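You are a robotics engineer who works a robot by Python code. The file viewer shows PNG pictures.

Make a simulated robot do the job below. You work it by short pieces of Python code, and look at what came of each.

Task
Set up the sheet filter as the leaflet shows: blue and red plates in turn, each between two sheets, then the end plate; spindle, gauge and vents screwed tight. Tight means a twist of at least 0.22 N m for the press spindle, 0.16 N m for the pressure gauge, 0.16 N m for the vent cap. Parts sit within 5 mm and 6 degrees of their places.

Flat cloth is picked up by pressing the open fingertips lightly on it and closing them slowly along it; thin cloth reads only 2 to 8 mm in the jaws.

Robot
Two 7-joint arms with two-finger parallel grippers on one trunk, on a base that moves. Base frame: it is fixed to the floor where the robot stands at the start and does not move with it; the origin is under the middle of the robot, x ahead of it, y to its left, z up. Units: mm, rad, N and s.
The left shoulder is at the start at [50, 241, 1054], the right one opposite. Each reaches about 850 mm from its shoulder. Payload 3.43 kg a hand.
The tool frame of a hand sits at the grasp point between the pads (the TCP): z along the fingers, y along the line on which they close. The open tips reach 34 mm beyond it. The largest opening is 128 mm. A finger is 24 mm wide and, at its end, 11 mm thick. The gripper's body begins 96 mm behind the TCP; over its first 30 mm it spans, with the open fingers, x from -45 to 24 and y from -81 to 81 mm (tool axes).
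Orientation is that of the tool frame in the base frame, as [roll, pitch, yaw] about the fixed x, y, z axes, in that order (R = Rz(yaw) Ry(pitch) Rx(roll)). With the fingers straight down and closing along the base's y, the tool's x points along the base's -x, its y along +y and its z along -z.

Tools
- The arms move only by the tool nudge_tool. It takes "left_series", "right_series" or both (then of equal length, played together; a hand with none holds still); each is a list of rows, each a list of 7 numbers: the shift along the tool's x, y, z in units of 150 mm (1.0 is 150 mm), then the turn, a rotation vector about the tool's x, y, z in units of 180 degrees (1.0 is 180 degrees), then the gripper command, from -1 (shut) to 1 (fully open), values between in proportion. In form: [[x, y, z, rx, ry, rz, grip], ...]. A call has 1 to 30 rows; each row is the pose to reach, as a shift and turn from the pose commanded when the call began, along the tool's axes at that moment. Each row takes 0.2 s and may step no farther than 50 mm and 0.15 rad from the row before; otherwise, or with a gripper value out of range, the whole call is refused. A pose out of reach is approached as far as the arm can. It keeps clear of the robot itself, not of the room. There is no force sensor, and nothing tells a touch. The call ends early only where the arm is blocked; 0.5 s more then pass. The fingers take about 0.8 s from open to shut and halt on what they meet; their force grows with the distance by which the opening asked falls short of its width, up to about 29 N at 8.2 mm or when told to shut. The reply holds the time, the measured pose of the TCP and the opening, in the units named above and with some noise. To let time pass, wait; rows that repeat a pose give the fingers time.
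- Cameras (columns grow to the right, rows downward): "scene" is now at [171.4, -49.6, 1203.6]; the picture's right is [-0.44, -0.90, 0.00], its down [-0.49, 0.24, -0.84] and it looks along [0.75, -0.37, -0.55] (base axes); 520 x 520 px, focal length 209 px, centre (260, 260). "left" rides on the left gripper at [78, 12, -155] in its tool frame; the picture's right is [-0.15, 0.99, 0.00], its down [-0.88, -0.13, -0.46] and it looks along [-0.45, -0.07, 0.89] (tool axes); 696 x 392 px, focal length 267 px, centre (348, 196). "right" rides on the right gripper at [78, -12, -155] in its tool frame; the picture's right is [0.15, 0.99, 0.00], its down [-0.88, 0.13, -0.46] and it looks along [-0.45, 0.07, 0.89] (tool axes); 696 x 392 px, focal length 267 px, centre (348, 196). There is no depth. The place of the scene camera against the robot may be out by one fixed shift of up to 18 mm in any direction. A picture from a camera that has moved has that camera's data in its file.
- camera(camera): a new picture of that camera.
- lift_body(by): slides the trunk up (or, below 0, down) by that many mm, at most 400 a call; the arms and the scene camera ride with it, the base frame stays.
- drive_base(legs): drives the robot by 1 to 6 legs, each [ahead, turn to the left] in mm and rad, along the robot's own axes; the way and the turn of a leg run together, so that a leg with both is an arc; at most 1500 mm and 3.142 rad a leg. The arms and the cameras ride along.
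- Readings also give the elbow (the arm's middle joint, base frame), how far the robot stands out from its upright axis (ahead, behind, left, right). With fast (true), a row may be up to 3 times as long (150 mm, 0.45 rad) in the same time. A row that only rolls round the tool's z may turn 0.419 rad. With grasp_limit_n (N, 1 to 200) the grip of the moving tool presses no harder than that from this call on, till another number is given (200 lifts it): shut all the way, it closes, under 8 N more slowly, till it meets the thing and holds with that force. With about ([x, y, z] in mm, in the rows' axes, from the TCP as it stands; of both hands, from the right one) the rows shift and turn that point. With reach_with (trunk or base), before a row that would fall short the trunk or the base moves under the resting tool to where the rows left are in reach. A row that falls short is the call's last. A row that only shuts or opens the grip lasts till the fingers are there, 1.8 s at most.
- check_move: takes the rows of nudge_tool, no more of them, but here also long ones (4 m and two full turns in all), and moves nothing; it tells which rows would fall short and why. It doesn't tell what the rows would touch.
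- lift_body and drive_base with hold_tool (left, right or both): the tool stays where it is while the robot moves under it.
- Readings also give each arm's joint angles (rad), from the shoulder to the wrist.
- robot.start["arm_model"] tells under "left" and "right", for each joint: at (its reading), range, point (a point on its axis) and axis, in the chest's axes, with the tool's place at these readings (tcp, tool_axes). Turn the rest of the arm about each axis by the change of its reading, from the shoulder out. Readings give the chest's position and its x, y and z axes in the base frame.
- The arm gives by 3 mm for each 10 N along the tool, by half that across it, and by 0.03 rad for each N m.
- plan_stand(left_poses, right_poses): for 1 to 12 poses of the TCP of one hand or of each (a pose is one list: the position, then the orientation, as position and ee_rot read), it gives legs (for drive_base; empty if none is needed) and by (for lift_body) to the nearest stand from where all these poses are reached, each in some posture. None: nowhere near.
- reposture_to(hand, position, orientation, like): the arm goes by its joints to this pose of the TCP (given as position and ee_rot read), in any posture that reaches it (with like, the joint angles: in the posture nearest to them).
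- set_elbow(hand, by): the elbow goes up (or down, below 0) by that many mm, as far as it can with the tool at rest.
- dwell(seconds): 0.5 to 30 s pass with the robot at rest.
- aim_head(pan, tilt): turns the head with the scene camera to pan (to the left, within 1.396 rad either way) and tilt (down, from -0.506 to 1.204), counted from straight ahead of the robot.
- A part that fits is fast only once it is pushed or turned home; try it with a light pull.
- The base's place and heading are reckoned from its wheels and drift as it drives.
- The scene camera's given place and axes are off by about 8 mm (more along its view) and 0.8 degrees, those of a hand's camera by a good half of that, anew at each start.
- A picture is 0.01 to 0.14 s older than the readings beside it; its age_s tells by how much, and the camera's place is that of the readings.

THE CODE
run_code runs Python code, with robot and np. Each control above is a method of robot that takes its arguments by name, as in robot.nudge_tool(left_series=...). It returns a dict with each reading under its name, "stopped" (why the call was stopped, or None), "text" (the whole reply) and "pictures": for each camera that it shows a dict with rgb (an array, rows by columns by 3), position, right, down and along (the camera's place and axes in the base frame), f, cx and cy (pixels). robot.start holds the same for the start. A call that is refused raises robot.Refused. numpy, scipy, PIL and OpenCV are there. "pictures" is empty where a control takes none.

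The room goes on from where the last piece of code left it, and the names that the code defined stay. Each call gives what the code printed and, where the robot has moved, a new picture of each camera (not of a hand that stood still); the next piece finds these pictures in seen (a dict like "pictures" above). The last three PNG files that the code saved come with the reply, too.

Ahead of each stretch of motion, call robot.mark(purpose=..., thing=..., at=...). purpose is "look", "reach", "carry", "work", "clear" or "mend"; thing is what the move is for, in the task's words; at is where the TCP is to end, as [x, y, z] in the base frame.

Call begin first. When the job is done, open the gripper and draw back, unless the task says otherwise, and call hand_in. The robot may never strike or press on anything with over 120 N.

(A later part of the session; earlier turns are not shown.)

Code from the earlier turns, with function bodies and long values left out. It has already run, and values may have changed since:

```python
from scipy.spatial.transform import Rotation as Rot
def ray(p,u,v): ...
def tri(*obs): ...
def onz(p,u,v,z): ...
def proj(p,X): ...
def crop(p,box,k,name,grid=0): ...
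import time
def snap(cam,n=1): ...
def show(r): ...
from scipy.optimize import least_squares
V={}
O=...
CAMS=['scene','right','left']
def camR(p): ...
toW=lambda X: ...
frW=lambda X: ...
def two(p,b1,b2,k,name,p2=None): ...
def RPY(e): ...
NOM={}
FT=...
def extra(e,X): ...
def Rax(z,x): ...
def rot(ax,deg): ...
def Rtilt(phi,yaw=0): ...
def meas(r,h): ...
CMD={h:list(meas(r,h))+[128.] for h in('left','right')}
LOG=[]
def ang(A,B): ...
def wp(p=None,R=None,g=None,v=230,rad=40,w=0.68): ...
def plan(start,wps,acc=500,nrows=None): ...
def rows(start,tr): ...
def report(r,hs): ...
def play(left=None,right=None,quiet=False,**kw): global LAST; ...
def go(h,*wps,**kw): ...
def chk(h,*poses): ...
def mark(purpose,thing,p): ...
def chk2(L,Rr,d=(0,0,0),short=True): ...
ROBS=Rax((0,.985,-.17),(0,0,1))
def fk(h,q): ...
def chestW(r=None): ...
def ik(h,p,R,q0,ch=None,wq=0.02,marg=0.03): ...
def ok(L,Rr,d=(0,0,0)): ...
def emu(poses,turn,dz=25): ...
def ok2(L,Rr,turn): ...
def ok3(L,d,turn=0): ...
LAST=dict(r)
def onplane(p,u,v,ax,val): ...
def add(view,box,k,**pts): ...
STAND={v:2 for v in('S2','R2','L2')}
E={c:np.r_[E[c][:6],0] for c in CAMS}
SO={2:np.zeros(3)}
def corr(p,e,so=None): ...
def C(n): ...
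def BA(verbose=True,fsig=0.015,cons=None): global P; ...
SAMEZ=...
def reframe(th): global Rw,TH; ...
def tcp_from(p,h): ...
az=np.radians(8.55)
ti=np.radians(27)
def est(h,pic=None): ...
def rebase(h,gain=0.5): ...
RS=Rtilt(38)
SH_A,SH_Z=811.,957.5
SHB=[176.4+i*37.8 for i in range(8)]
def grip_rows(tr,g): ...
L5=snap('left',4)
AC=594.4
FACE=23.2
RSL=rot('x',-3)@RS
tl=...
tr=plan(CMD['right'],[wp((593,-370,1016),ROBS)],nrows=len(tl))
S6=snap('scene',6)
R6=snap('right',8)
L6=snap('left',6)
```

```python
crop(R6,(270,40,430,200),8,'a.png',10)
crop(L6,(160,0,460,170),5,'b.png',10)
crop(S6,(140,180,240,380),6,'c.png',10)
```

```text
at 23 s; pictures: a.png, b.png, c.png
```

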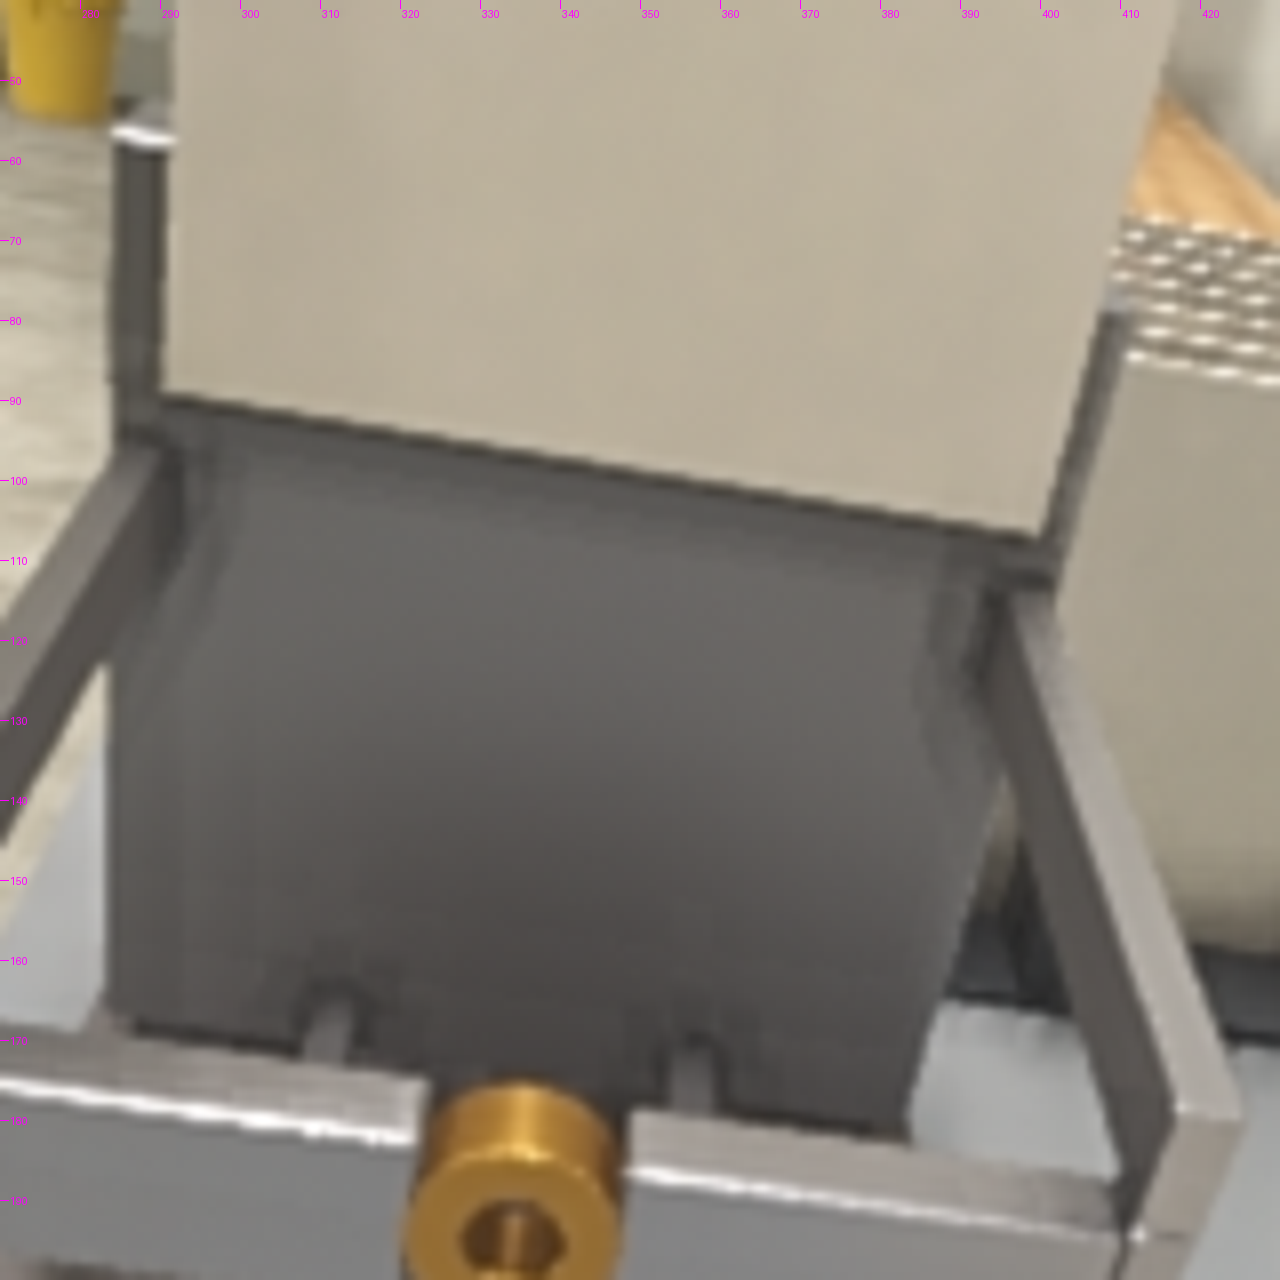

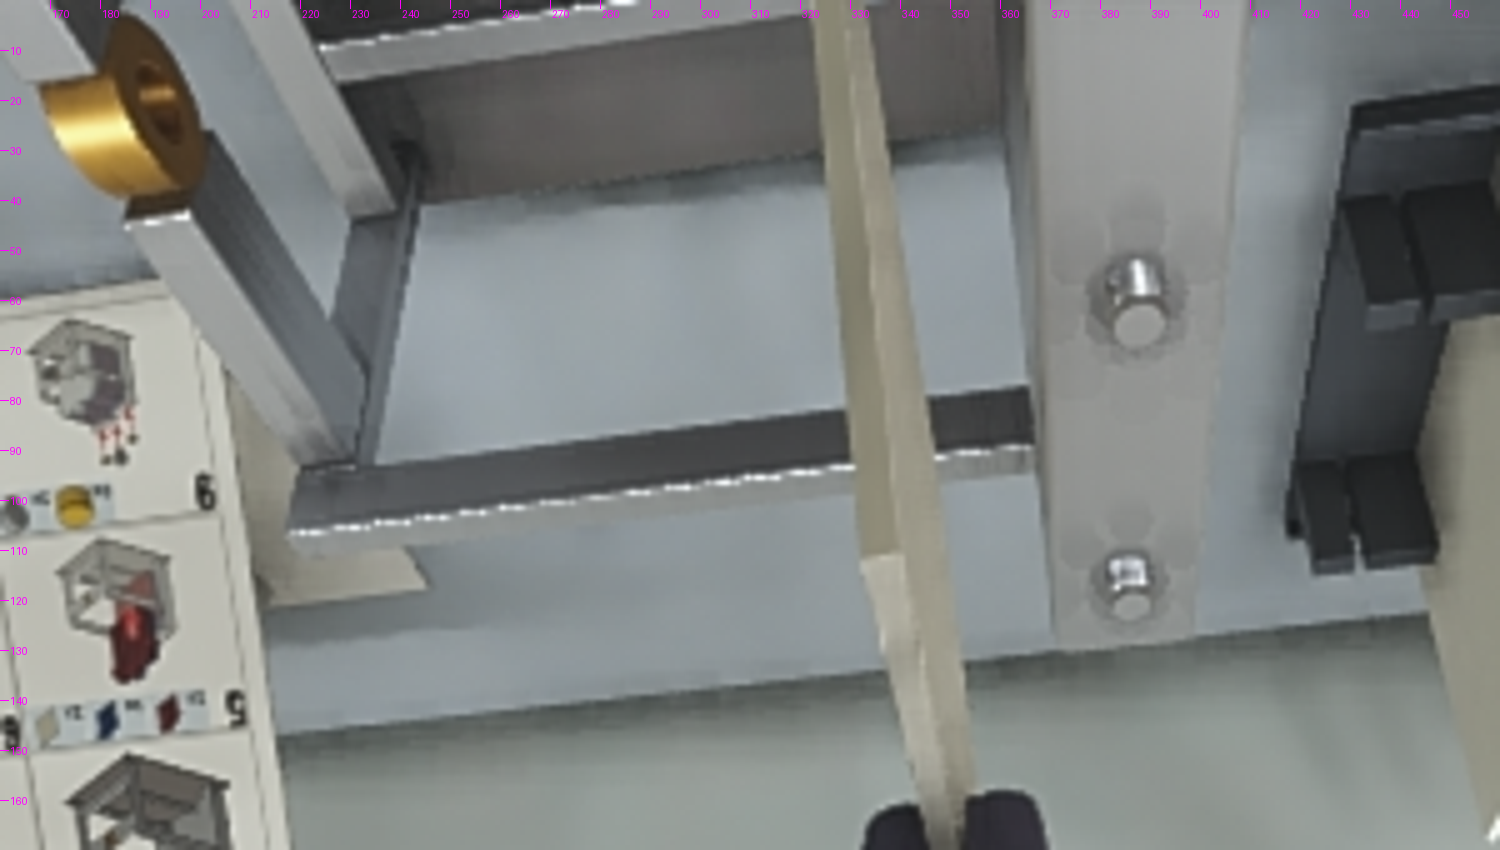

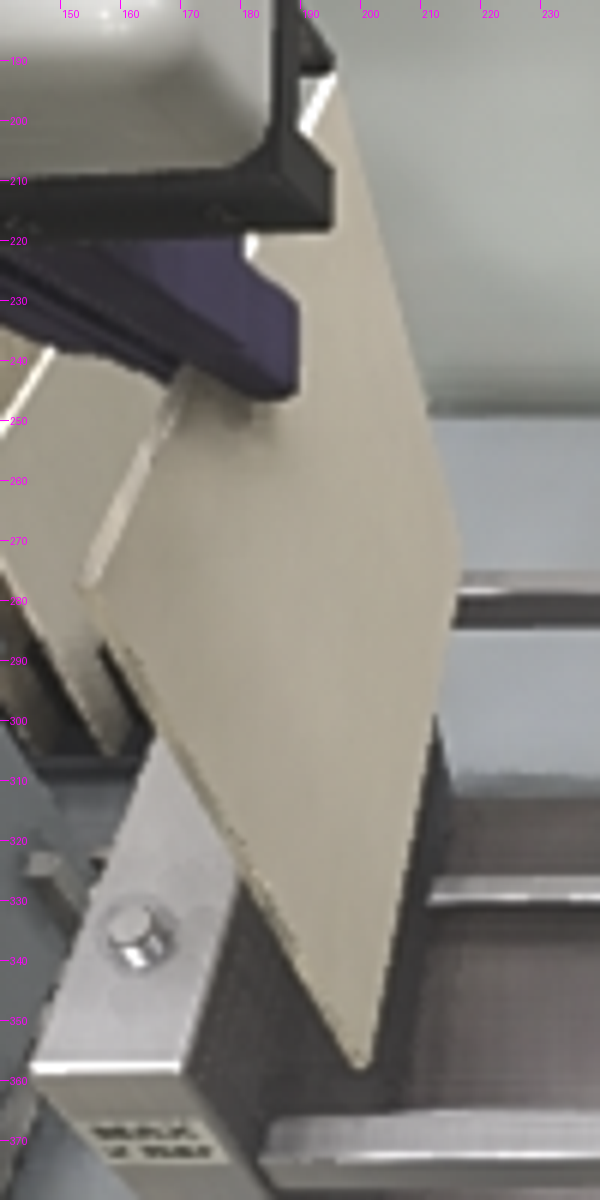

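```python
V['S6']=('scene',S6);V['R6']=('right',R6);V['L6']=('left',L6)
add('L5',(380,40),4.5,sh2F=(162,264),sh3F=(549,201),sh4F=(953,137),sh5F=(1374,69),sh2B=(74,854),sh3B=(226,836),sh4B=(382,816),sh5B=(540,797),sh6B=(701,775),sh7B=(862,755),sh8B=(1031,735))
add('R6',(200,0),4.5,boltFR=(218,1155),boltBR=(871,1229),sh2B=(1261,434),nutR=(604,877))
add('R6',(270,40),8,hFR=(113,130),hBR=(1131,310),railF_L_b=(158,446),railF_L_f=(119,441),railB_L_f=(1010,592),railB_R_f=(1176,1113),railB_R_b=(1243,1119),barB_L_f=(673,1046),barF_L_f=(320,999),heldF=(163,392),heldB=(1041,538))
add('L6',(160,0),5,s2=(1140,325),s3=(1132,602),hBR=(1056,652),hBL=(1194,633),railB_L_f=(1033,448),railB_R_f=(288,534),railB_R_b=(294,555),barB_R_f=(319,48),heldTF=(862,560),nutL=(157,101))
add('S6',(140,180),6,heldF=(366,1068),heldB=(463,552),heldTF=(93,590),heldTB=(336,73),hFL=(31,1069),hFR=(182,1068),s1=(130,925),railF_L_f=(260,1162),railF_L_b=(271,1122))
add('L3',(180,60),6,nutL=(338,697),barF_L_f=(888,370));del O['barF_L_f']['L3']
add('L2',(120,70),6,nutL=(400,690))
add('R2',(290,60),5.5,barF_L_f=(779,440))
SAMEZ[3]+=['railB_R_b'];SAMEZ[4]+=['barF_L_f']
DV={}
def corr2(p,e,so,dv):
    q=corr(p,e,so)
    if dv is not None:
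        R=np.array([q['right'],q['down'],q['along']]).T;R=Rot.from_rotvec(dv[3:]).as_matrix()@R;q['right'],q['down'],q['along']=R.T;q['position']=q['position']+dv[:3]
    return q
def C(n): return corr2(V[n][1],E[V[n][0]],SO.get(STAND.get(n)),DV.get(n))
def BA(verbose=True,fsig=0.01):
    global P
    from scipy.sparse import lil_matrix
    names=[k for k in O if len(O[k])>1];ix={k:i for i,k in enumerate(names)}
    X0=[tri(*[(C(v),*uv) for v,uv in O[k].items()])[0] for k in names]
    by={v:[(ix[k],O[k][v]) for k in names if v in O[k]] for v in V};by={v:(np.array([a for a,b in l]),np.array([b for a,b in l])) for v,l in by.items() if l}
    sk=list(SO);vs=list(by);n1=21+3*len(sk);n0=n1+6*len(vs)
    x0=np.r_[np.concatenate([E[c] for c in CAMS]),np.concatenate([SO[k] for k in sk]),np.concatenate([DV.get(v,np.zeros(6)) for v in vs]),np.ravel(X0)]
    sg={'scene':np.r_[12,12,16,[.012]*3,fsig],'right':np.r_[3,3,7,[.006]*3,fsig],'left':np.r_[3,3,7,[.006]*3,fsig]}
    def f(x):
        e={c:x[7*i:7*i+7] for i,c in enumerate(CAMS)};so={k:x[21+3*i:24+3*i] for i,k in enumerate(sk)};X=x[n0:].reshape(-1,3);dv=x[n1:n0].reshape(-1,6)
        res=[e[c]/sg[c] for c in CAMS]+[so[k]/[10,10,.02] for k in sk]+[(dv/np.r_[[.5]*3,[.0015]*3]).ravel()]
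        for j,(v,(ii,uv)) in enumerate(by.items()): res.append(((proj(corr2(V[v][1],e[V[v][0]],so.get(STAND.get(v)),dv[j]),X[ii])-uv)/0.35).ravel())
        for h in FT: res.append(((proj(corr(NOM[h],e[h]),np.array([a for a,b in FT[h]]))-np.array([b for a,b in FT[h]]))/0.8).ravel())
        for grp in SAMEZ:
            ii=[ix[k] for k in grp if k in ix];z=X[ii,2];res.append((z[1:]-z[:-1])/0.2)
        return np.concatenate(res)
    f0=f(x0);Sp=lil_matrix((len(f0),len(x0)),dtype=int)
    for j in range(len(x0)):
        x=x0.copy();x[j]+=1e-3;Sp[np.nonzero(f(x)!=f0)[0],j]=1
    from scipy.optimize._numdiff import approx_derivative,group_columns
    Sp=Sp.tocsr();gr=group_columns(Sp)
    so=least_squares(f,x0,jac=lambda x:approx_derivative(f,x,method='2-point',abs_step=1e-6,sparsity=(Sp,gr)).toarray(),loss='soft_l1',x_scale='jac',max_nfev=40)
    for i,c in enumerate(CAMS): E[c]=so.x[7*i:7*i+7]
    for i,k in enumerate(sk): SO[k]=so.x[21+3*i:24+3*i]
    for j,v in enumerate(vs): DV[v]=so.x[n1+6*j:n1+6*j+6]
    P=dict(zip(names,so.x[n0:].reshape(-1,3)))
    for c in CAMS: print(c,E[c][:3],np.degrees(E[c][3:6]),'f%',round(E[c][6]*100,2))
    print('cost',so.cost,len(f0))
    for k in names:
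        rs={v:round(float(np.linalg.norm(proj(C(v),P[k])-uv)),1) for v,uv in O[k].items()}
        if verbose is True or (verbose and any(k.startswith(x) for x in verbose)) or max(rs.values())>1.5: print(k.ljust(11),toW(P[k]).round(1),len(rs),{v:x for v,x in rs.items() if x>0.9})
t0=time.time();BA();print(time.time()-t0)
rebase('left',0)
```

```text
scene [13.77  0.04 20.26] [0.4  0.03 0.03] f% 0.8
right [-1.12 -0.07 13.98] [-0.68  0.38 -0.45] f% 0.37
left [-4.03  0.62 -5.04] [-0.17  0.17  0.26] f% 0.04
cost 119.69723001376806 660
boltFL      [474.3  69.8 749.3] 6 {}
boltFR      [ 474.1 -219.   749.3] 7 {}
hFL         [ 477.9   61.  1000.1] 7 {}
hFR         [ 478.    23.7 1000.1] 8 {}
hBL         [ 709.4   61.5 1000.1] 6 {}
hBR         [ 709.7   23.3 1000.2] 7 {}
s1          [ 508.8   42.6 1012.7] 7 {}
s2          [ 593.6   42.3 1012.7] 6 {}
s3          [ 678.    42.2 1012.7] 6 {}
railF_R_f   [ 480.3 -210.9  933.7] 6 {}
railF_R_b   [ 490.8 -211.   933.7] 5 {}
railF_L_b   [490.6  22.  933.7] 6 {}
railF_L_f   [480.1  21.9 933.6] 6 {}
railB_L_f   [697.8  22.2 933.6] 5 {}
barB_R_f    [ 640. -191.  789.] 5 {}
barB_L_f    [639.4  21.5 788.9] 4 {}
barF_R_f    [ 538.3 -191.   788.9] 3 {}
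eFL         [557.4 216.  976. ] 3 {}
eFR         [556.7 199.1 976. ] 3 {}
eBL         [600.3 215.1 976. ] 3 {'S4': 1.1}
eBR         [599.2 198.8 976. ] 3 {}
ebodyFR     [477.8 198.2 950.8] 3 {}
ebodyBR     [674.4 196.6 950.9] 3 {}
eearFR      [455.  199.2 915.7] 3 {}
b4FL        [556.8 381.1 976. ] 3 {}
b4FR        [556.4 366.3 976. ] 3 {}
sh1F        [743.6 176.2 947.4] 6 {}
sh2F        [743.4 214.  947.4] 7 {}
sh5F        [743.2 326.8 947.6] 4 {}
blockFLtop  [ 486.5 -397.9  825.5] 2 {}
blockBLtop  [ 542.2 -393.2  836.3] 2 {}
blockFLbot  [ 486.8 -399.1  735.9] 2 {}
leafBL      [ 738.5 -298.5  744.1] 2 {}
leafBR      [ 738.7 -711.4  749.4] 2 {}
boltBL      [712.7  69.6 749.3] 2 {}
boltBR      [ 712.8 -218.9  749.7] 2 {}
railB_R_f   [ 697.  -211.2  933.6] 4 {}
sh3F        [743.3 251.7 947.4] 6 {}
sh4F        [743.3 289.2 947.5] 5 {}
sh1B        [942.5 176.4 947.4] 3 {}
sh3B        [943.  252.2 947.5] 3 {}
sh4B        [942.6 290.  947.6] 3 {}
sh5B        [943.2 328.  947.6] 2 {}
sh6B        [943.1 366.  947.7] 3 {}
sh7B        [943.2 403.7 947.7] 3 {}
sh8B        [943.3 442.1 947.7] 4 {}
sh6F        [743.4 364.9 947.7] 3 {}
sh7F        [743.6 403.5 947.7] 3 {}
sh8F        [743.5 441.1 947.7] 3 {}
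sh2B        [942.5 214.6 947.4] 4 {}
r1FR        [556.1 241.2 976. ] 3 {}
r1FL        [556.6 255.5 975.9] 3 {}
r3FR        [556.2 325.6 975.9] 3 {}
r3FL        [556.4 339.4 975.9] 3 {}
b1FR        [557.  492.6 975.9] 2 {}
b1FL        [557.5 506.8 975.9] 2 {}
b1BR        [600.4 493.9 975.9] 2 {}
b4BR        [600.3 367.3 975.9] 2 {}
b2FR        [556.8 450.3 975.8] 3 {}
b3FR        [556.5 408.4 975.8] 3 {}
r2FR        [556.5 283.3 975.8] 2 {}
railB_R_b   [ 706.2 -213.1  933.7] 2 {}
barF_L_f    [537.4  21.1 788.9] 2 {}
heldF       [496.   -9.4 956.3] 2 {}
heldB       [696.   -8.7 956.3] 2 {}
heldTF      [ 493.7   -1.  1157.1] 2 {}
nutL        [ 598.5 -197.9  880.8] 3 {}
3.96924090385437
rebase left dp [-0.78 -0.42  1.52] dR [2.73 1.14 6.43] (cam-read [ 0.36 -0.36 -0.35] [-3.61 -0.42  0.63] )
at 23 s; pictures: none, as the robot has not moved
```

```python
rebase('left',0.7)
AC=594.1;FACE=23.0
SP_A=560.3;SP_Z=1000.2
mark('carry','sheet 1',(SP_A,FACE-21,SP_Z))
r=go('left',wp((SP_A,FACE-21,1150),RSL,v=80,rad=10),wp((SP_A,FACE-21,1020),v=160,rad=0),wp((SP_A,FACE-21,SP_Z),v=50))
S7=snap('scene',4);R7=snap('right',6)
crop(R7,(250,20,450,220),6,'a.png',10)
crop(S7,(140,230,260,400),6,'b.png',10)
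```

```text
rebase left dp [-0.78 -0.42  1.52] dR [2.73 1.14 6.43] (cam-read [ 0.36 -0.36 -0.35] [-3.61 -0.42  0.63] )
left t=24.9 W=[559.36   1.19 999.1 ] dp=[-0.94 -0.81 -1.1 ] dR(mrad,W)=[ 4.54  1.32 -3.89] open=3.0 q=[1.834, 0.562, -1.88, 2.44, 0.942, -1.48, 1.986] chest=1201.7
at 25 s; pictures: scene, left, a.png, b.png
```

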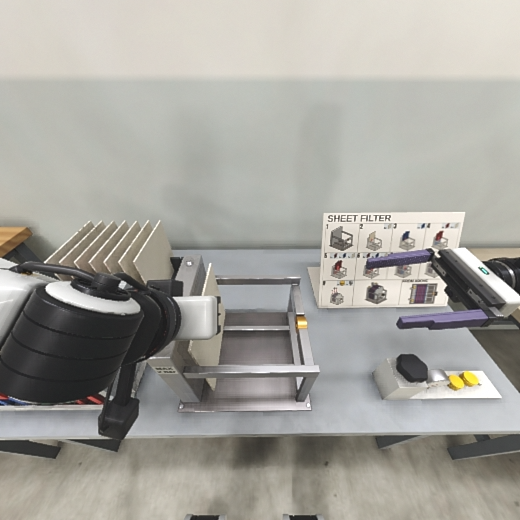

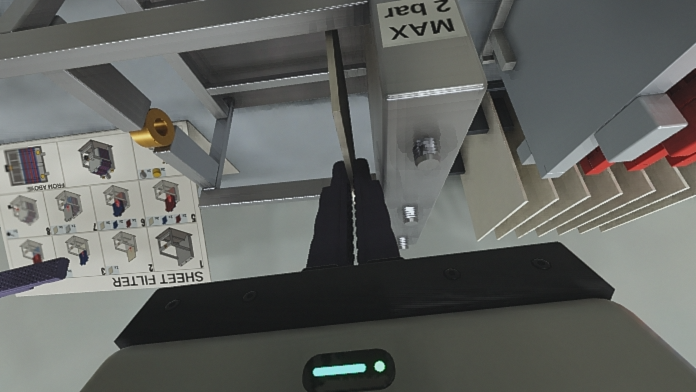

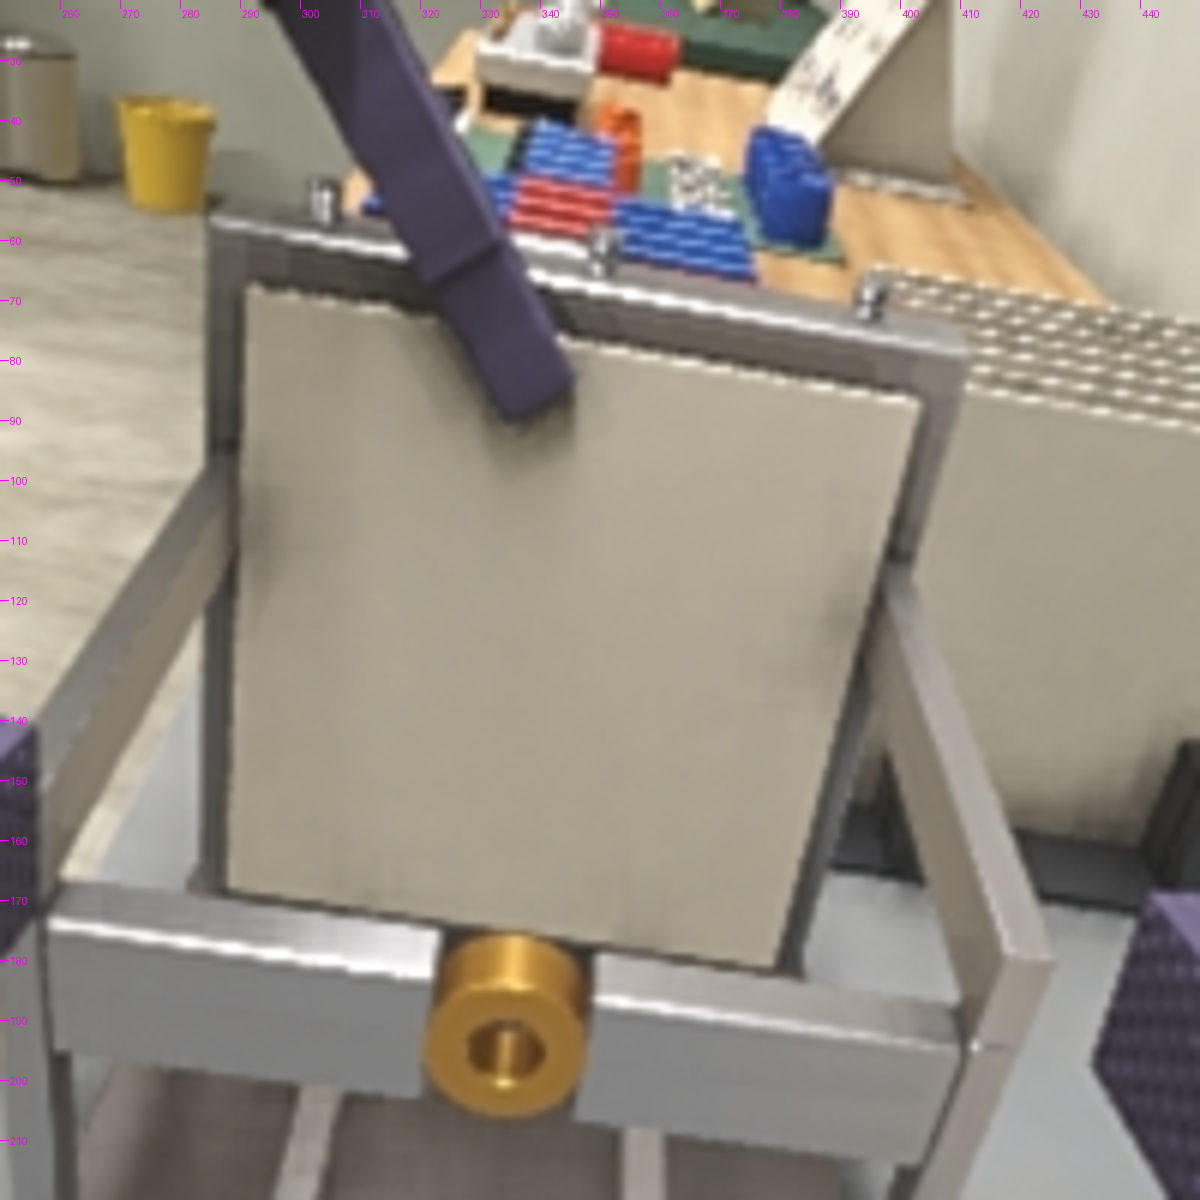

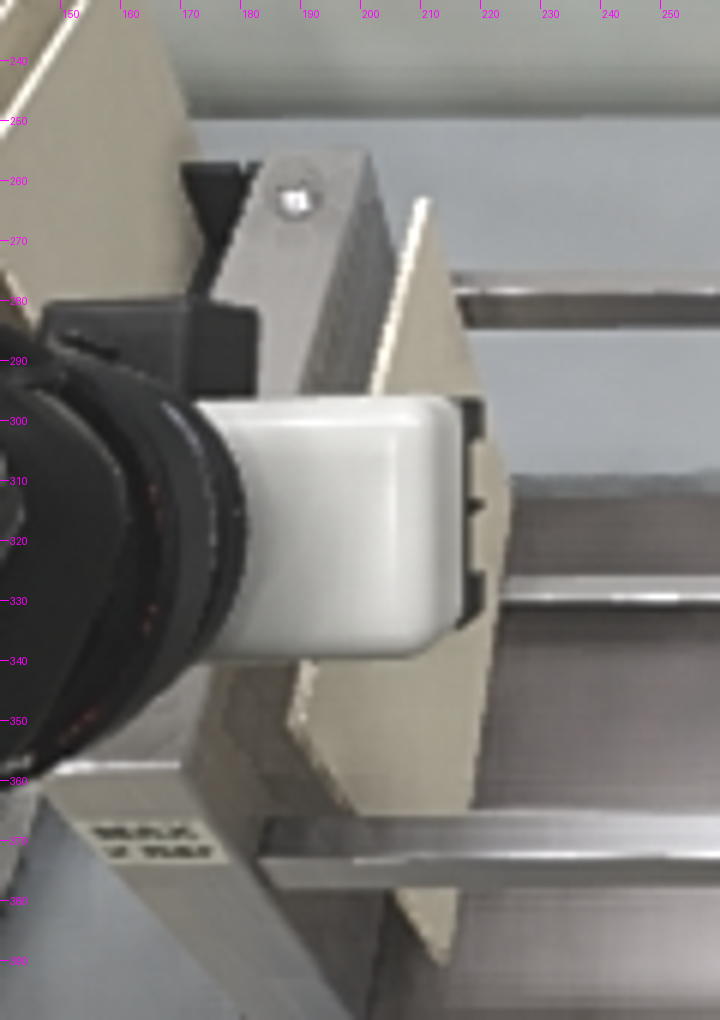

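```python
RP=Rtilt(0,-90)
PL_A=578.4
PB={'b4':373.7,'b3':415.7,'b2':457.7,'b1':499.7,'r1':248.3,'r2':290.3,'r3':332.4,'e':207.4}
OFF=4.5
def release_sheet_to(target,Rt_,g,thing):
    p,R,_=CMD['left'];zt=R[:,2]
    mark('clear','sheet',p-45*zt)
    r=play(left=[(p,R,9.5)],quiet=True)
    mark('reach',thing,target)
    up=p-48*zt
    return go('left',wp(up,v=110,rad=15),wp((up[0]-5,up[1]+25,1085),Rot.from_rotvec(0.1*Rot.from_matrix(Rt_@R.T).as_rotvec()).as_matrix()@R,rad=30),wp((target[0],target[1],1078),Rt_,g,rad=30),wp(target,v=150))
r=release_sheet_to((PL_A,PB['b4']-OFF,1030),RP,64,'blue plate 1')
S8=snap('scene',4);R8=snap('right',4);L8=snap('left',6)
crop(S8,(140,230,260,400),6,'a.png',10)
crop(L8,(180,40,520,290),4,'b.png',10)
```

```text
left t=26.7 W=[ 537.43    3.21 1029.2 ] dp=[ -40.97 -365.99   -0.8 ] dR(mrad,W)=[-555.88 -480.13 1519.61] open=9.9 q=[1.911, 0.56, -1.798, 2.51, 1.075, -1.531, 2.019] chest=1203.0
at 27 s; pictures: scene, left, a.png, b.png
```

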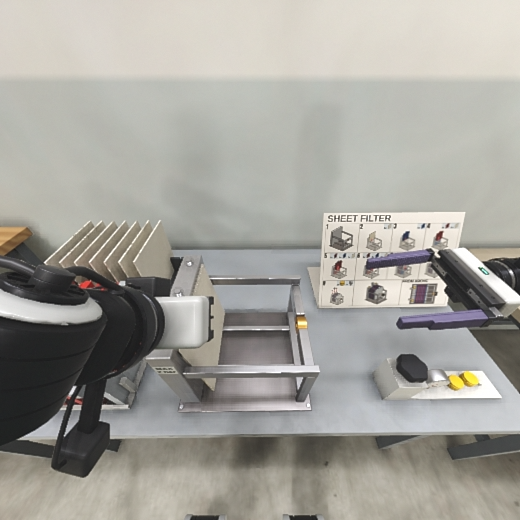

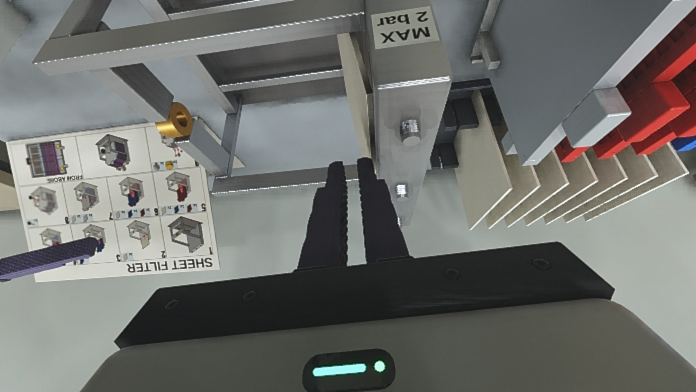

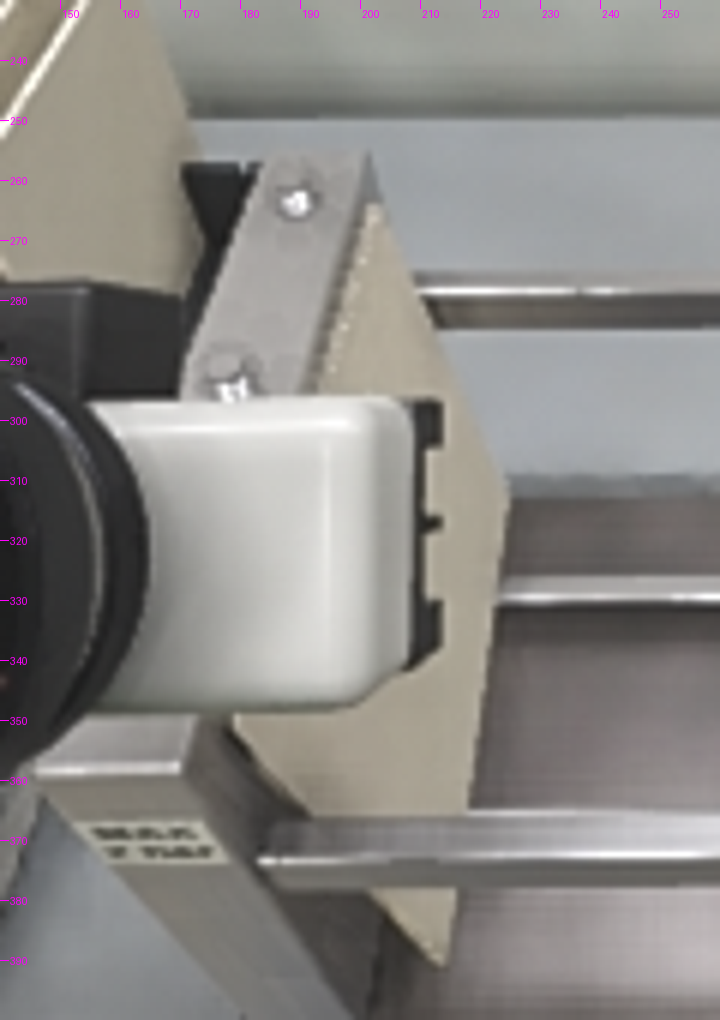

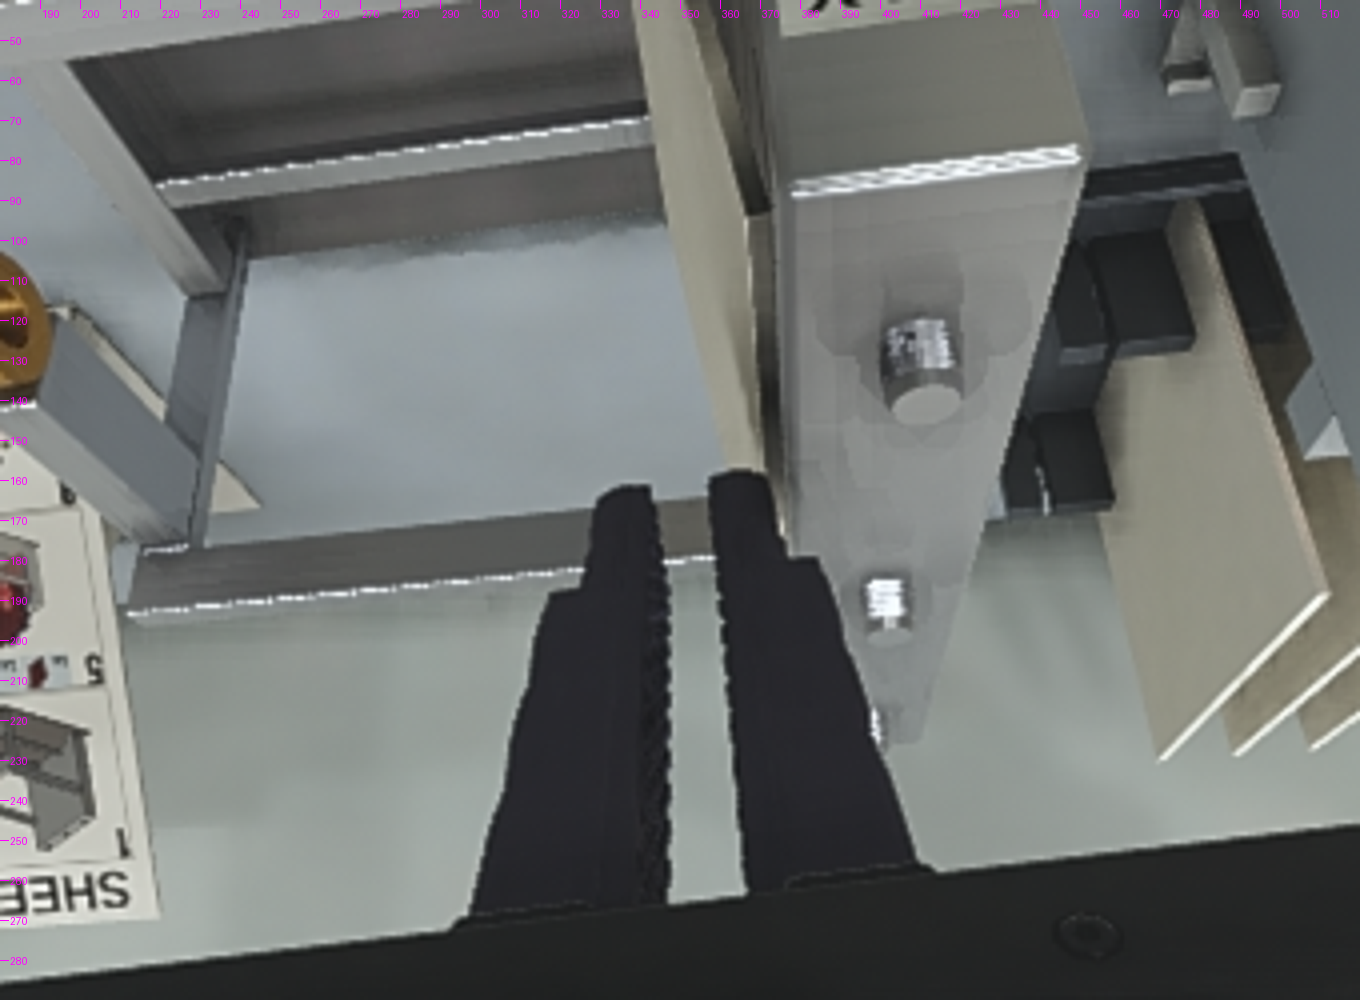

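```python
print(LAST['text'][:900]);print({k:v for k,v in LAST.items() if k not in('pictures','text') and not k.startswith(('left_','right_'))})
p,R,_,_=est('left');CMD['left']=[p,R,9.5];print(p,Rot.from_matrix(R@RSL.T).as_rotvec())
def check(left=None,right=None):
    tr={h:list(t) for h,t in(('left',left),('right',right)) if t is not None}
    N=max(len(t) for t in tr.values())
    for t in tr.values(): t+=[t[-1]]*(N-len(t))
    ii=sorted(set(np.linspace(0,N-1,min(N,30)).round().astype(int)))
    return robot.check_move(**{h+'_series':rows(CMD[h],[t[i] for i in ii]) for h,t in tr.items()})['text']
def part(Ra,Rb,t): return Rot.from_rotvec(t*Rot.from_matrix(Rb@Ra.T).as_rotvec()).as_matrix()@Ra
tg=(PL_A,PB['b4']-OFF,1030)
tl=plan(CMD['left'],[wp((552,12,1080),part(R,RP,0.1),v=150,rad=25),wp((tg[0],tg[1],1078),RP,64,rad=30),wp(tg,v=150)])
print(len(tl),check(left=tl))
```

```text
time: 26.7
left_position: [475.7, -250.1, 1029.2]
left_ee_rot: [-3.08, 0.66, 2.685]
left_opening: 9.9
left_joint angles: [1.911, 0.56, -1.798, 2.51, 1.075, -1.531, 2.019]
left_elbow: [551.5, 37.2, 1290.5]
left hand out of reach, approached as far as the arm can: row 3 (row 3: joint 4 at its end (1 is at the shoulder); short by 19.0 mm and 0.035 rad)
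right_position: [351.1, -606.6, 1015.2]
right_ee_rot: [3.137, -1.404, 1.081]
right_opening: 127.8
right_joint angles: [1.218, 1.248, -1.58, 1.382, -0.159, 1.381, -1.908]
right_elbow: [-15.7, -699.1, 1159.5]
left joints allow a turn about the tool's z of: [5.934, -1.222]
trunk travel left (down, up): [-373.0, 28.0]
robot x, y, heading: [96.4, -155.4, -0.495]
stands out: [522.0, 280.0, 453.0, 583.0]
chest position: [96.3, -155.0, 1203.0]
chest axes: [[0.8785, -0.4778, -0.0001], [0.4778, 0.8785, 0.0], [0.0001, 0.0, 1.0]]
head pan, tilt: [0.0, 0.
{'stopped': None, 'time': 26.7, 'left hand out of reach, approached as far as the arm can': 'row 3 (row 3: joint 4 at its end (1 is at the shoulder); short by 19.0 mm and 0.035 rad)', "left joints allow a turn about the tool's z of": [5.934, -1.222], 'trunk travel left (down, up)': [-373.0, 28.0], 'robot x, y, heading': [96.4, -155.4, -0.495], 'stands out': [522.0, 280.0, 453.0, 583.0], 'chest position': [96.3, -155.0, 1203.0], 'chest axes': [[0.8785, -0.4778, -0.0001], [0.4778, 0.8785, 0.0], [0.0001, 0.0, 1.0]], 'head pan, tilt': [0.0, 0.752]}
[ 536.99    3.38 1029.98] [ 0.  0. -0.]
16 every row is in reach
at 27 s; pictures: scene
```

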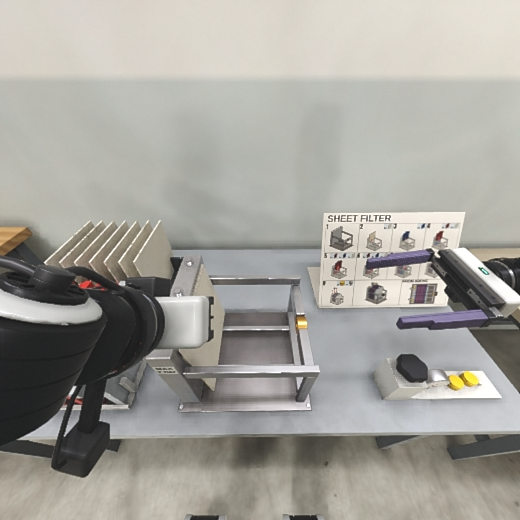

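```python
def play(left=None,right=None,quiet=False,precheck=True,**kw):
    global LAST
    tr={h:list(t) for h,t in(('left',left),('right',right)) if t is not None}
    N=max(len(t) for t in tr.values())
    for t in tr.values(): t+=[t[-1]]*(N-len(t))
    if precheck and N>1:
        c=check(**tr)
        if 'every row is in reach' not in c: raise RuntimeError('precheck: '+c)
    k=0;nc=int(np.ceil(N/30));step=int(np.ceil(N/nc))
    while k<N:
        pt={h:t[k:k+step] for h,t in tr.items()}
        r=robot.nudge_tool(**{h+'_series':rows(CMD[h],t) for h,t in pt.items()},**kw)
        LAST=dict(r)
        for h,t in pt.items(): CMD[h]=[np.array(t[-1][0]),t[-1][1],t[-1][2]];LOG.append((h,list(CMD[h]),meas(r,h),r['stopped']))
        k+=step
        if r['stopped'] or 'out of reach' in r['text'] or 'block' in r['text']:
            print('STOPPED',r['stopped']);print(r['text']);report(r,tr);raise RuntimeError('stopped')
    if not quiet: report(r,tr)
    return r
mark('reach','blue plate 1',tg)
r=play(left=tl)
S8=snap('scene',4);L8=snap('left',6)
rebase('left',0)
crop(L8,(200,60,500,290),4.5,'b.png',10)
```

```text
left t=30.5 W=[ 579.97  370.1  1033.6 ] dp=[1.57 0.9  3.6 ] dR(mrad,W)=[ 1.   -2.59  0.2 ] open=64.0 q=[1.892, 1.363, -1.74, 1.684, 1.653, -1.707, -1.241] chest=1204.1
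rebase left dp [1.62 0.68 4.33] dR [ 0.14 -1.45  0.75] (cam-read [ 0.1  -0.44  1.45] [-1.73  2.28  1.09] )
at 31 s; pictures: scene, left, b.png
```

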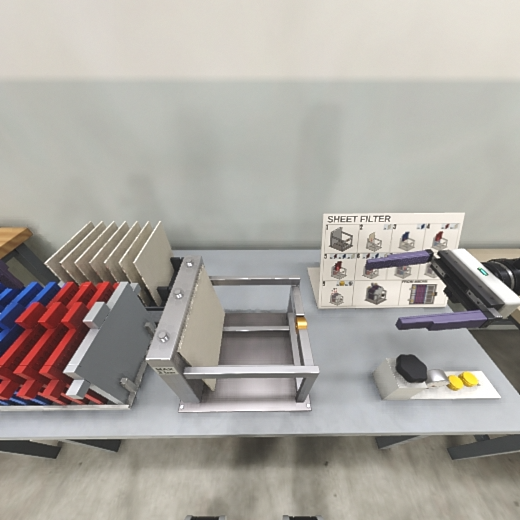

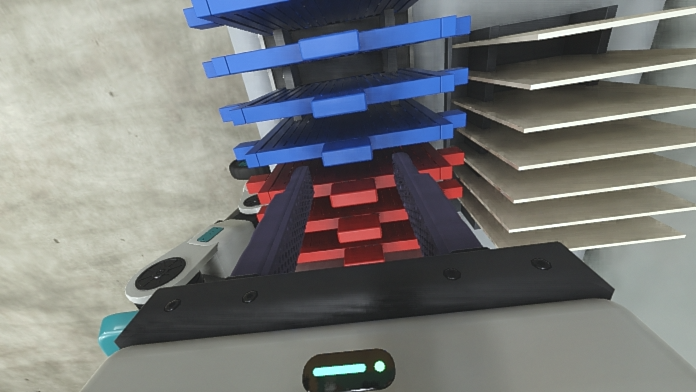

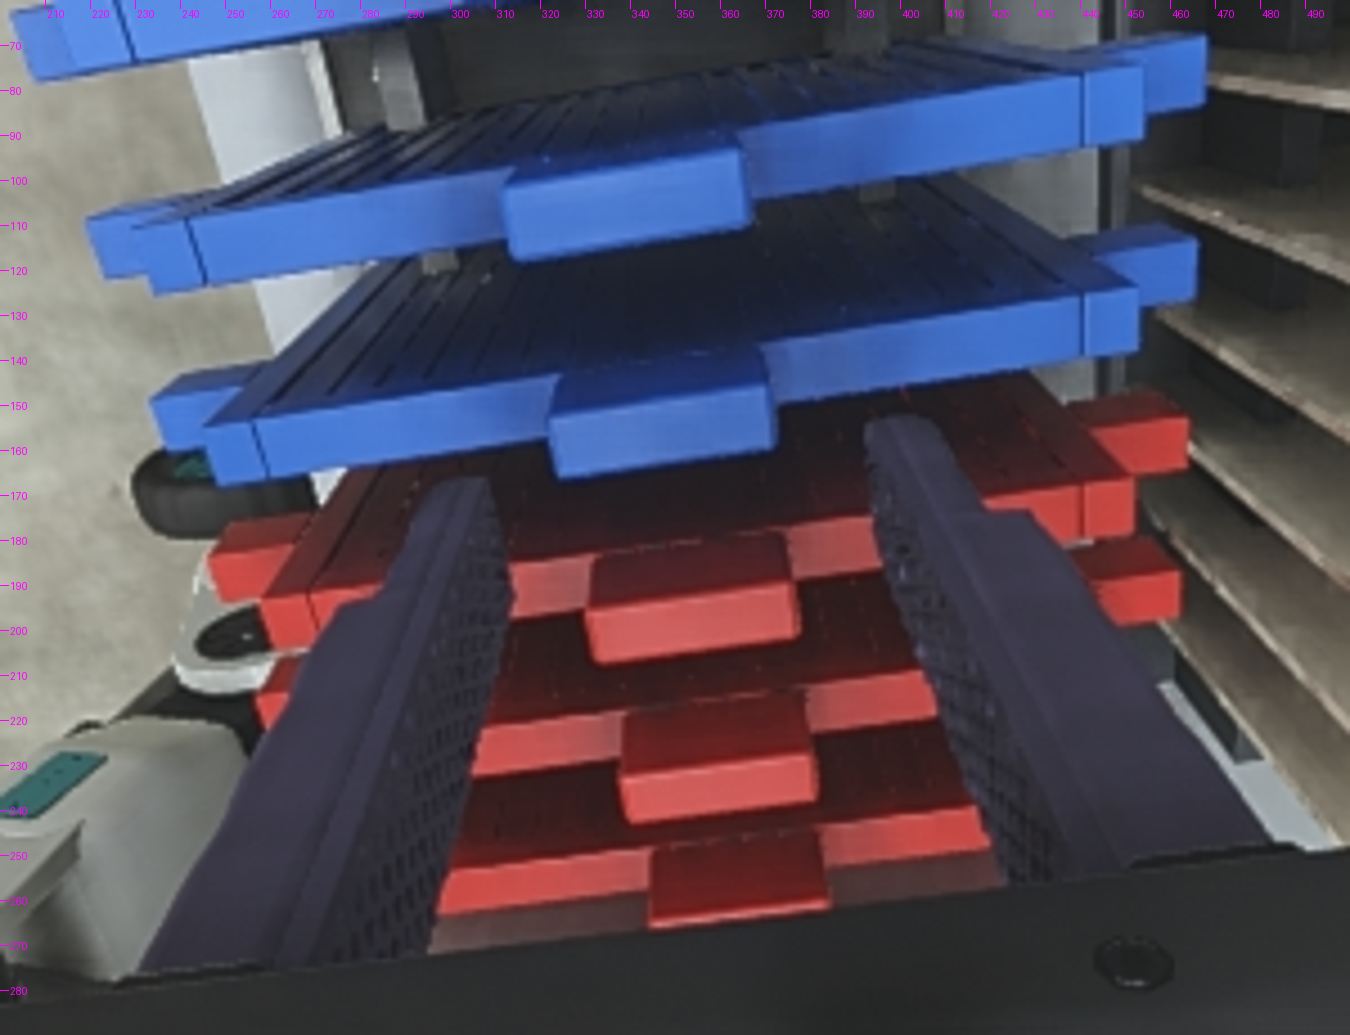

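```python
V['L8']=('left',L8)
add('L8',(200,60),4.5,b4FL=(549,415),b4FR=(560,478),b4BL=(773,380),b4BR=(778,445),b3FR=(513,263),r3FL=(586,612),r3FR=(595,665),r2FR=(629,824),b4bodyFL=(204,430),b4bodyFR=(218,486),b4bodyBL=(1138,285),b4bodyBR=(1140,350),b4earFL=(150,402),b4earBR=(1197,299),b4earBL=(1197,240))
add('L3',(390,20),5,b4BL=(854,636),b4bodyFL=(870,220),b4bodyFR=(822,224),b4bodyBL=(762,817),b4bodyBR=(721,820),b4earFL=(811,134),b4earBL=(696,843),b4earBR=(660,846))
add('L2',(330,20),4.5,b4bodyFL=(720,291),b4bodyFR=(679,296),b4earFL=(682,211),b4BL=(724,649))
add('S2',(0,200),5,b4bodyFL=(162,821),b4bodyFR=(205,822),b4bodyBR=(524,387),b4BR=(379,484))
FT['left']+=[((12,-32,34),(200+487/4.5,60+477/4.5)),((12,32,34),(200+866/4.5,60+423/4.5))]
SAMEZ[6]+=['b4BL'];SAMEZ[7]+=['b4bodyFL','b4bodyFR','b4bodyBL','b4bodyBR'];SAMEZ.append(['eearFR','b4earFL','b4earBL','b4earBR'])
BA(verbose=['b','r1','r2','r3','e','rail','hF'])
print(DV['L8'])
```

```text
scene [13.65  0.36 20.59] [ 0.41  0.03 -0.01] f% 0.59
right [-1.06 -0.11 14.23] [-0.69  0.36 -0.49] f% 0.22
left [-3.9   0.79 -5.94] [-0.13  0.19  0.2 ] f% 0.13
cost 147.17473212957134 740
boltFL      [473.7  70.  748.9] 6 {}
boltFR      [ 473.6 -219.2  748.9] 7 {}
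hFL         [477.5  61.2 999.8] 7 {}
hFR         [477.5  23.9 999.8] 8 {}
railF_R_f   [ 480.  -211.   933.5] 6 {}
railF_R_b   [ 490.5 -211.1  933.5] 5 {}
railF_L_b   [490.2  22.1 933.5] 6 {}
railF_L_f   [479.6  22.  933.4] 6 {}
railB_L_f   [697.5  22.4 933.4] 5 {}
barB_R_f    [ 639.8 -191.1  788.4] 5 {}
barB_L_f    [639.1  21.7 788.4] 4 {}
barF_R_f    [ 537.9 -191.1  788.3] 3 {}
eFL         [557.2 216.8 974.8] 3 {}
eFR         [556.5 199.8 974.8] 3 {}
eBL         [600.5 216.  974.8] 3 {'S4': 1.0}
eBR         [599.2 199.8 974.8] 3 {}
ebodyFR     [477.7 199.5 948. ] 3 {}
ebodyBR     [675.8 198.6 948. ] 3 {}
eearFR      [454.2 199.3 916. ] 3 {}
b4FL        [556.7 382.3 974.8] 4 {}
b4FR        [556.4 368.6 974.7] 4 {}
blockFLtop  [ 486.2 -398.3  825.3] 2 {}
blockBLtop  [ 541.8 -393.5  836.3] 2 {}
blockFLbot  [ 486.3 -399.5  735.7] 2 {}
boltBL      [712.2  70.1 748.9] 2 {}
boltBR      [ 712.7 -219.   749.2] 2 {}
railB_R_f   [ 696.9 -211.2  933.4] 4 {}
r1FR        [556.  242.2 974.7] 3 {}
r1FL        [556.4 256.4 974.7] 3 {}
r3FR        [555.9 326.8 974.8] 4 {}
r3FL        [556.2 340.1 974.8] 4 {}
b1FR        [556.5 494.4 974.8] 2 {}
b1FL        [556.9 508.7 974.7] 2 {}
b1BR        [600.1 495.8 974.7] 2 {}
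b4BR        [599.5 369.3 974.6] 4 {'S2': 1.4}
b2FR        [556.4 452.1 974.6] 3 {}
b3FR        [556.1 410.5 974.5] 4 {}
r2FR        [556.3 284.4 974.6] 3 {}
railB_R_b   [ 706.1 -213.   933.5] 2 {}
barF_L_f    [537.   21.3 788.3] 2 {}
b4BL        [600.  382.5 974.7] 3 {}
b4bodyFL    [478.8 381.9 947.9] 4 {}
b4bodyFR    [478.1 368.3 947.9] 4 {}
b4bodyBL    [677.  382.9 947.9] 2 {}
b4bodyBR    [677.5 369.2 947.9] 3 {}
b4earFL     [454.8 381.5 916. ] 3 {}
b4earBR     [702.1 368.8 916. ] 2 {}
b4earBL     [701.5 382.4 916. ] 2 {'L3': 1.0}
[ 0.06 -0.42  0.49 -0.   -0.    0.  ]
at 31 s; pictures: none, as the robot has not moved
```

```python
rebase('left',1.0)
PL_A=578.1;PL_Z=985.0
PB={'b4':375.5,'b3':417.5,'b2':459.4,'b1':501.4,'r1':249.4,'r2':291.4,'r3':333.5,'e':208.2}
mark('reach','blue plate 1',(PL_A,PB['b4']-OFF,PL_Z))
r=play(left=grip_rows(plan(CMD['left'],[wp((PL_A,PB['b4']-OFF,1012),RP,60,v=120,rad=10),wp((PL_A,PB['b4']-OFF,PL_Z),v=90)]),0))
L9=snap('left',4)
crop(L9,(200,60,500,290),4,'b.png',10)
```

```text
rebase left dp [1.62 0.68 4.33] dR [ 0.14 -1.45  0.75] (cam-read [ 0.1  -0.44  1.45] [-1.73  2.28  1.09] )
left t=32.7 W=[575.84 372.09 983.  ] dp=[-2.26  1.09 -2.  ] dR(mrad,W)=[ 1.    1.59 -4.8 ] open=43.7 q=[1.787, 1.386, -1.773, 1.712, 1.611, -1.578, -1.244] chest=1204.2
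at 33 s; pictures: scene, left, b.png
```

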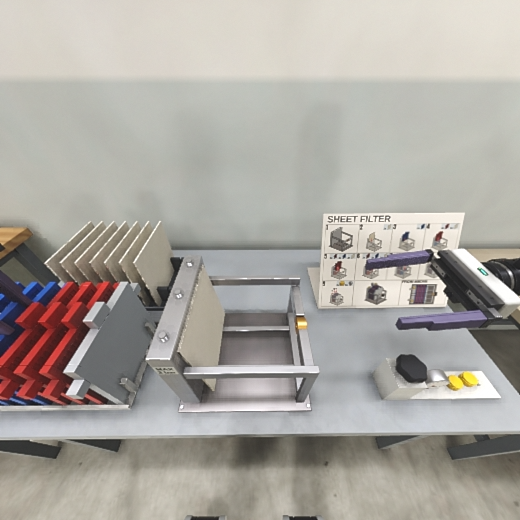

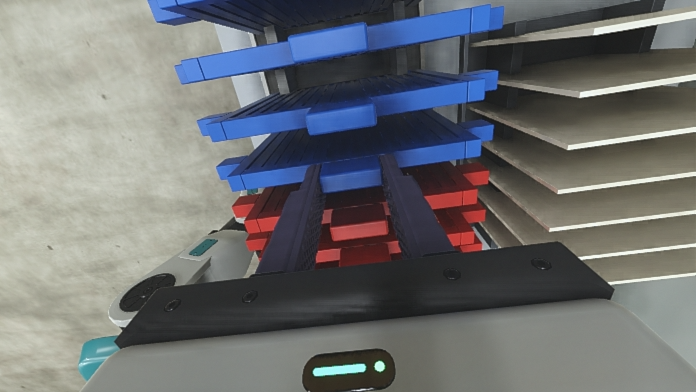

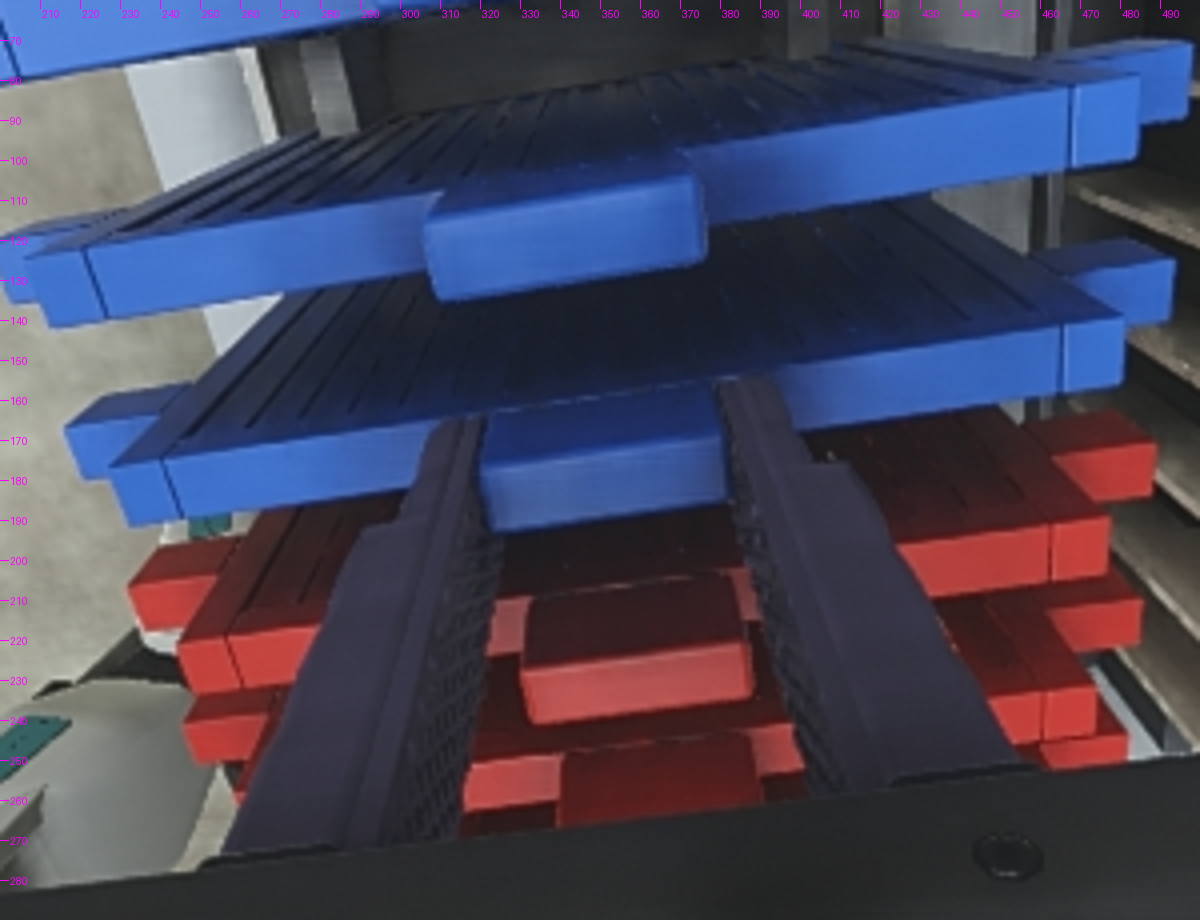

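```python
rebase('left',0.5)
GP=est('left')[0];print(GP)
c=CMD['left'][0].copy()
RPL=rot('x',0.6)@RP
mark('carry','blue plate 1',(AC,-26,1190))
r=go('left',wp((c[0],c[1],1040),v=120,rad=0),wp((c[0],c[1],1263),rad=45),wp((AC,-26,1263),RPL,rad=25),wp((AC,-26,1190),v=150))
S10=snap('scene',4);R10=snap('right',6);L10=snap('left',6)
crop(R10,(260,0,440,140),7,'a.png',10)
crop(L10,(200,30,500,230),4.5,'b.png',10)
rebase('left',0)
```

```text
rebase left dp [-1.7   0.45 -1.79] dR [ 1.02  0.92 -3.77] (cam-read [ 1.12 -1.29  0.42] [ 0.04 -1.34  2.05] )
[576.4  371.45 983.21]
left t=37.2 W=[ 592.74  -26.34 1189.6 ] dp=[-1.36 -0.34 -0.4 ] dR(mrad,W)=[2.53 2.59 0.23] open=43.7 q=[2.403, 0.279, -2.014, 1.468, 2.37, -1.553, -0.574] chest=1203.0
rebase left dp [-0.16 -0.86  0.18] dR [1.34 4.6  0.52] (cam-read [ 2.4  -1.04  1.16] [-2.38  4.01  0.58] )
at 37 s; pictures: scene, left, a.png, b.png
```

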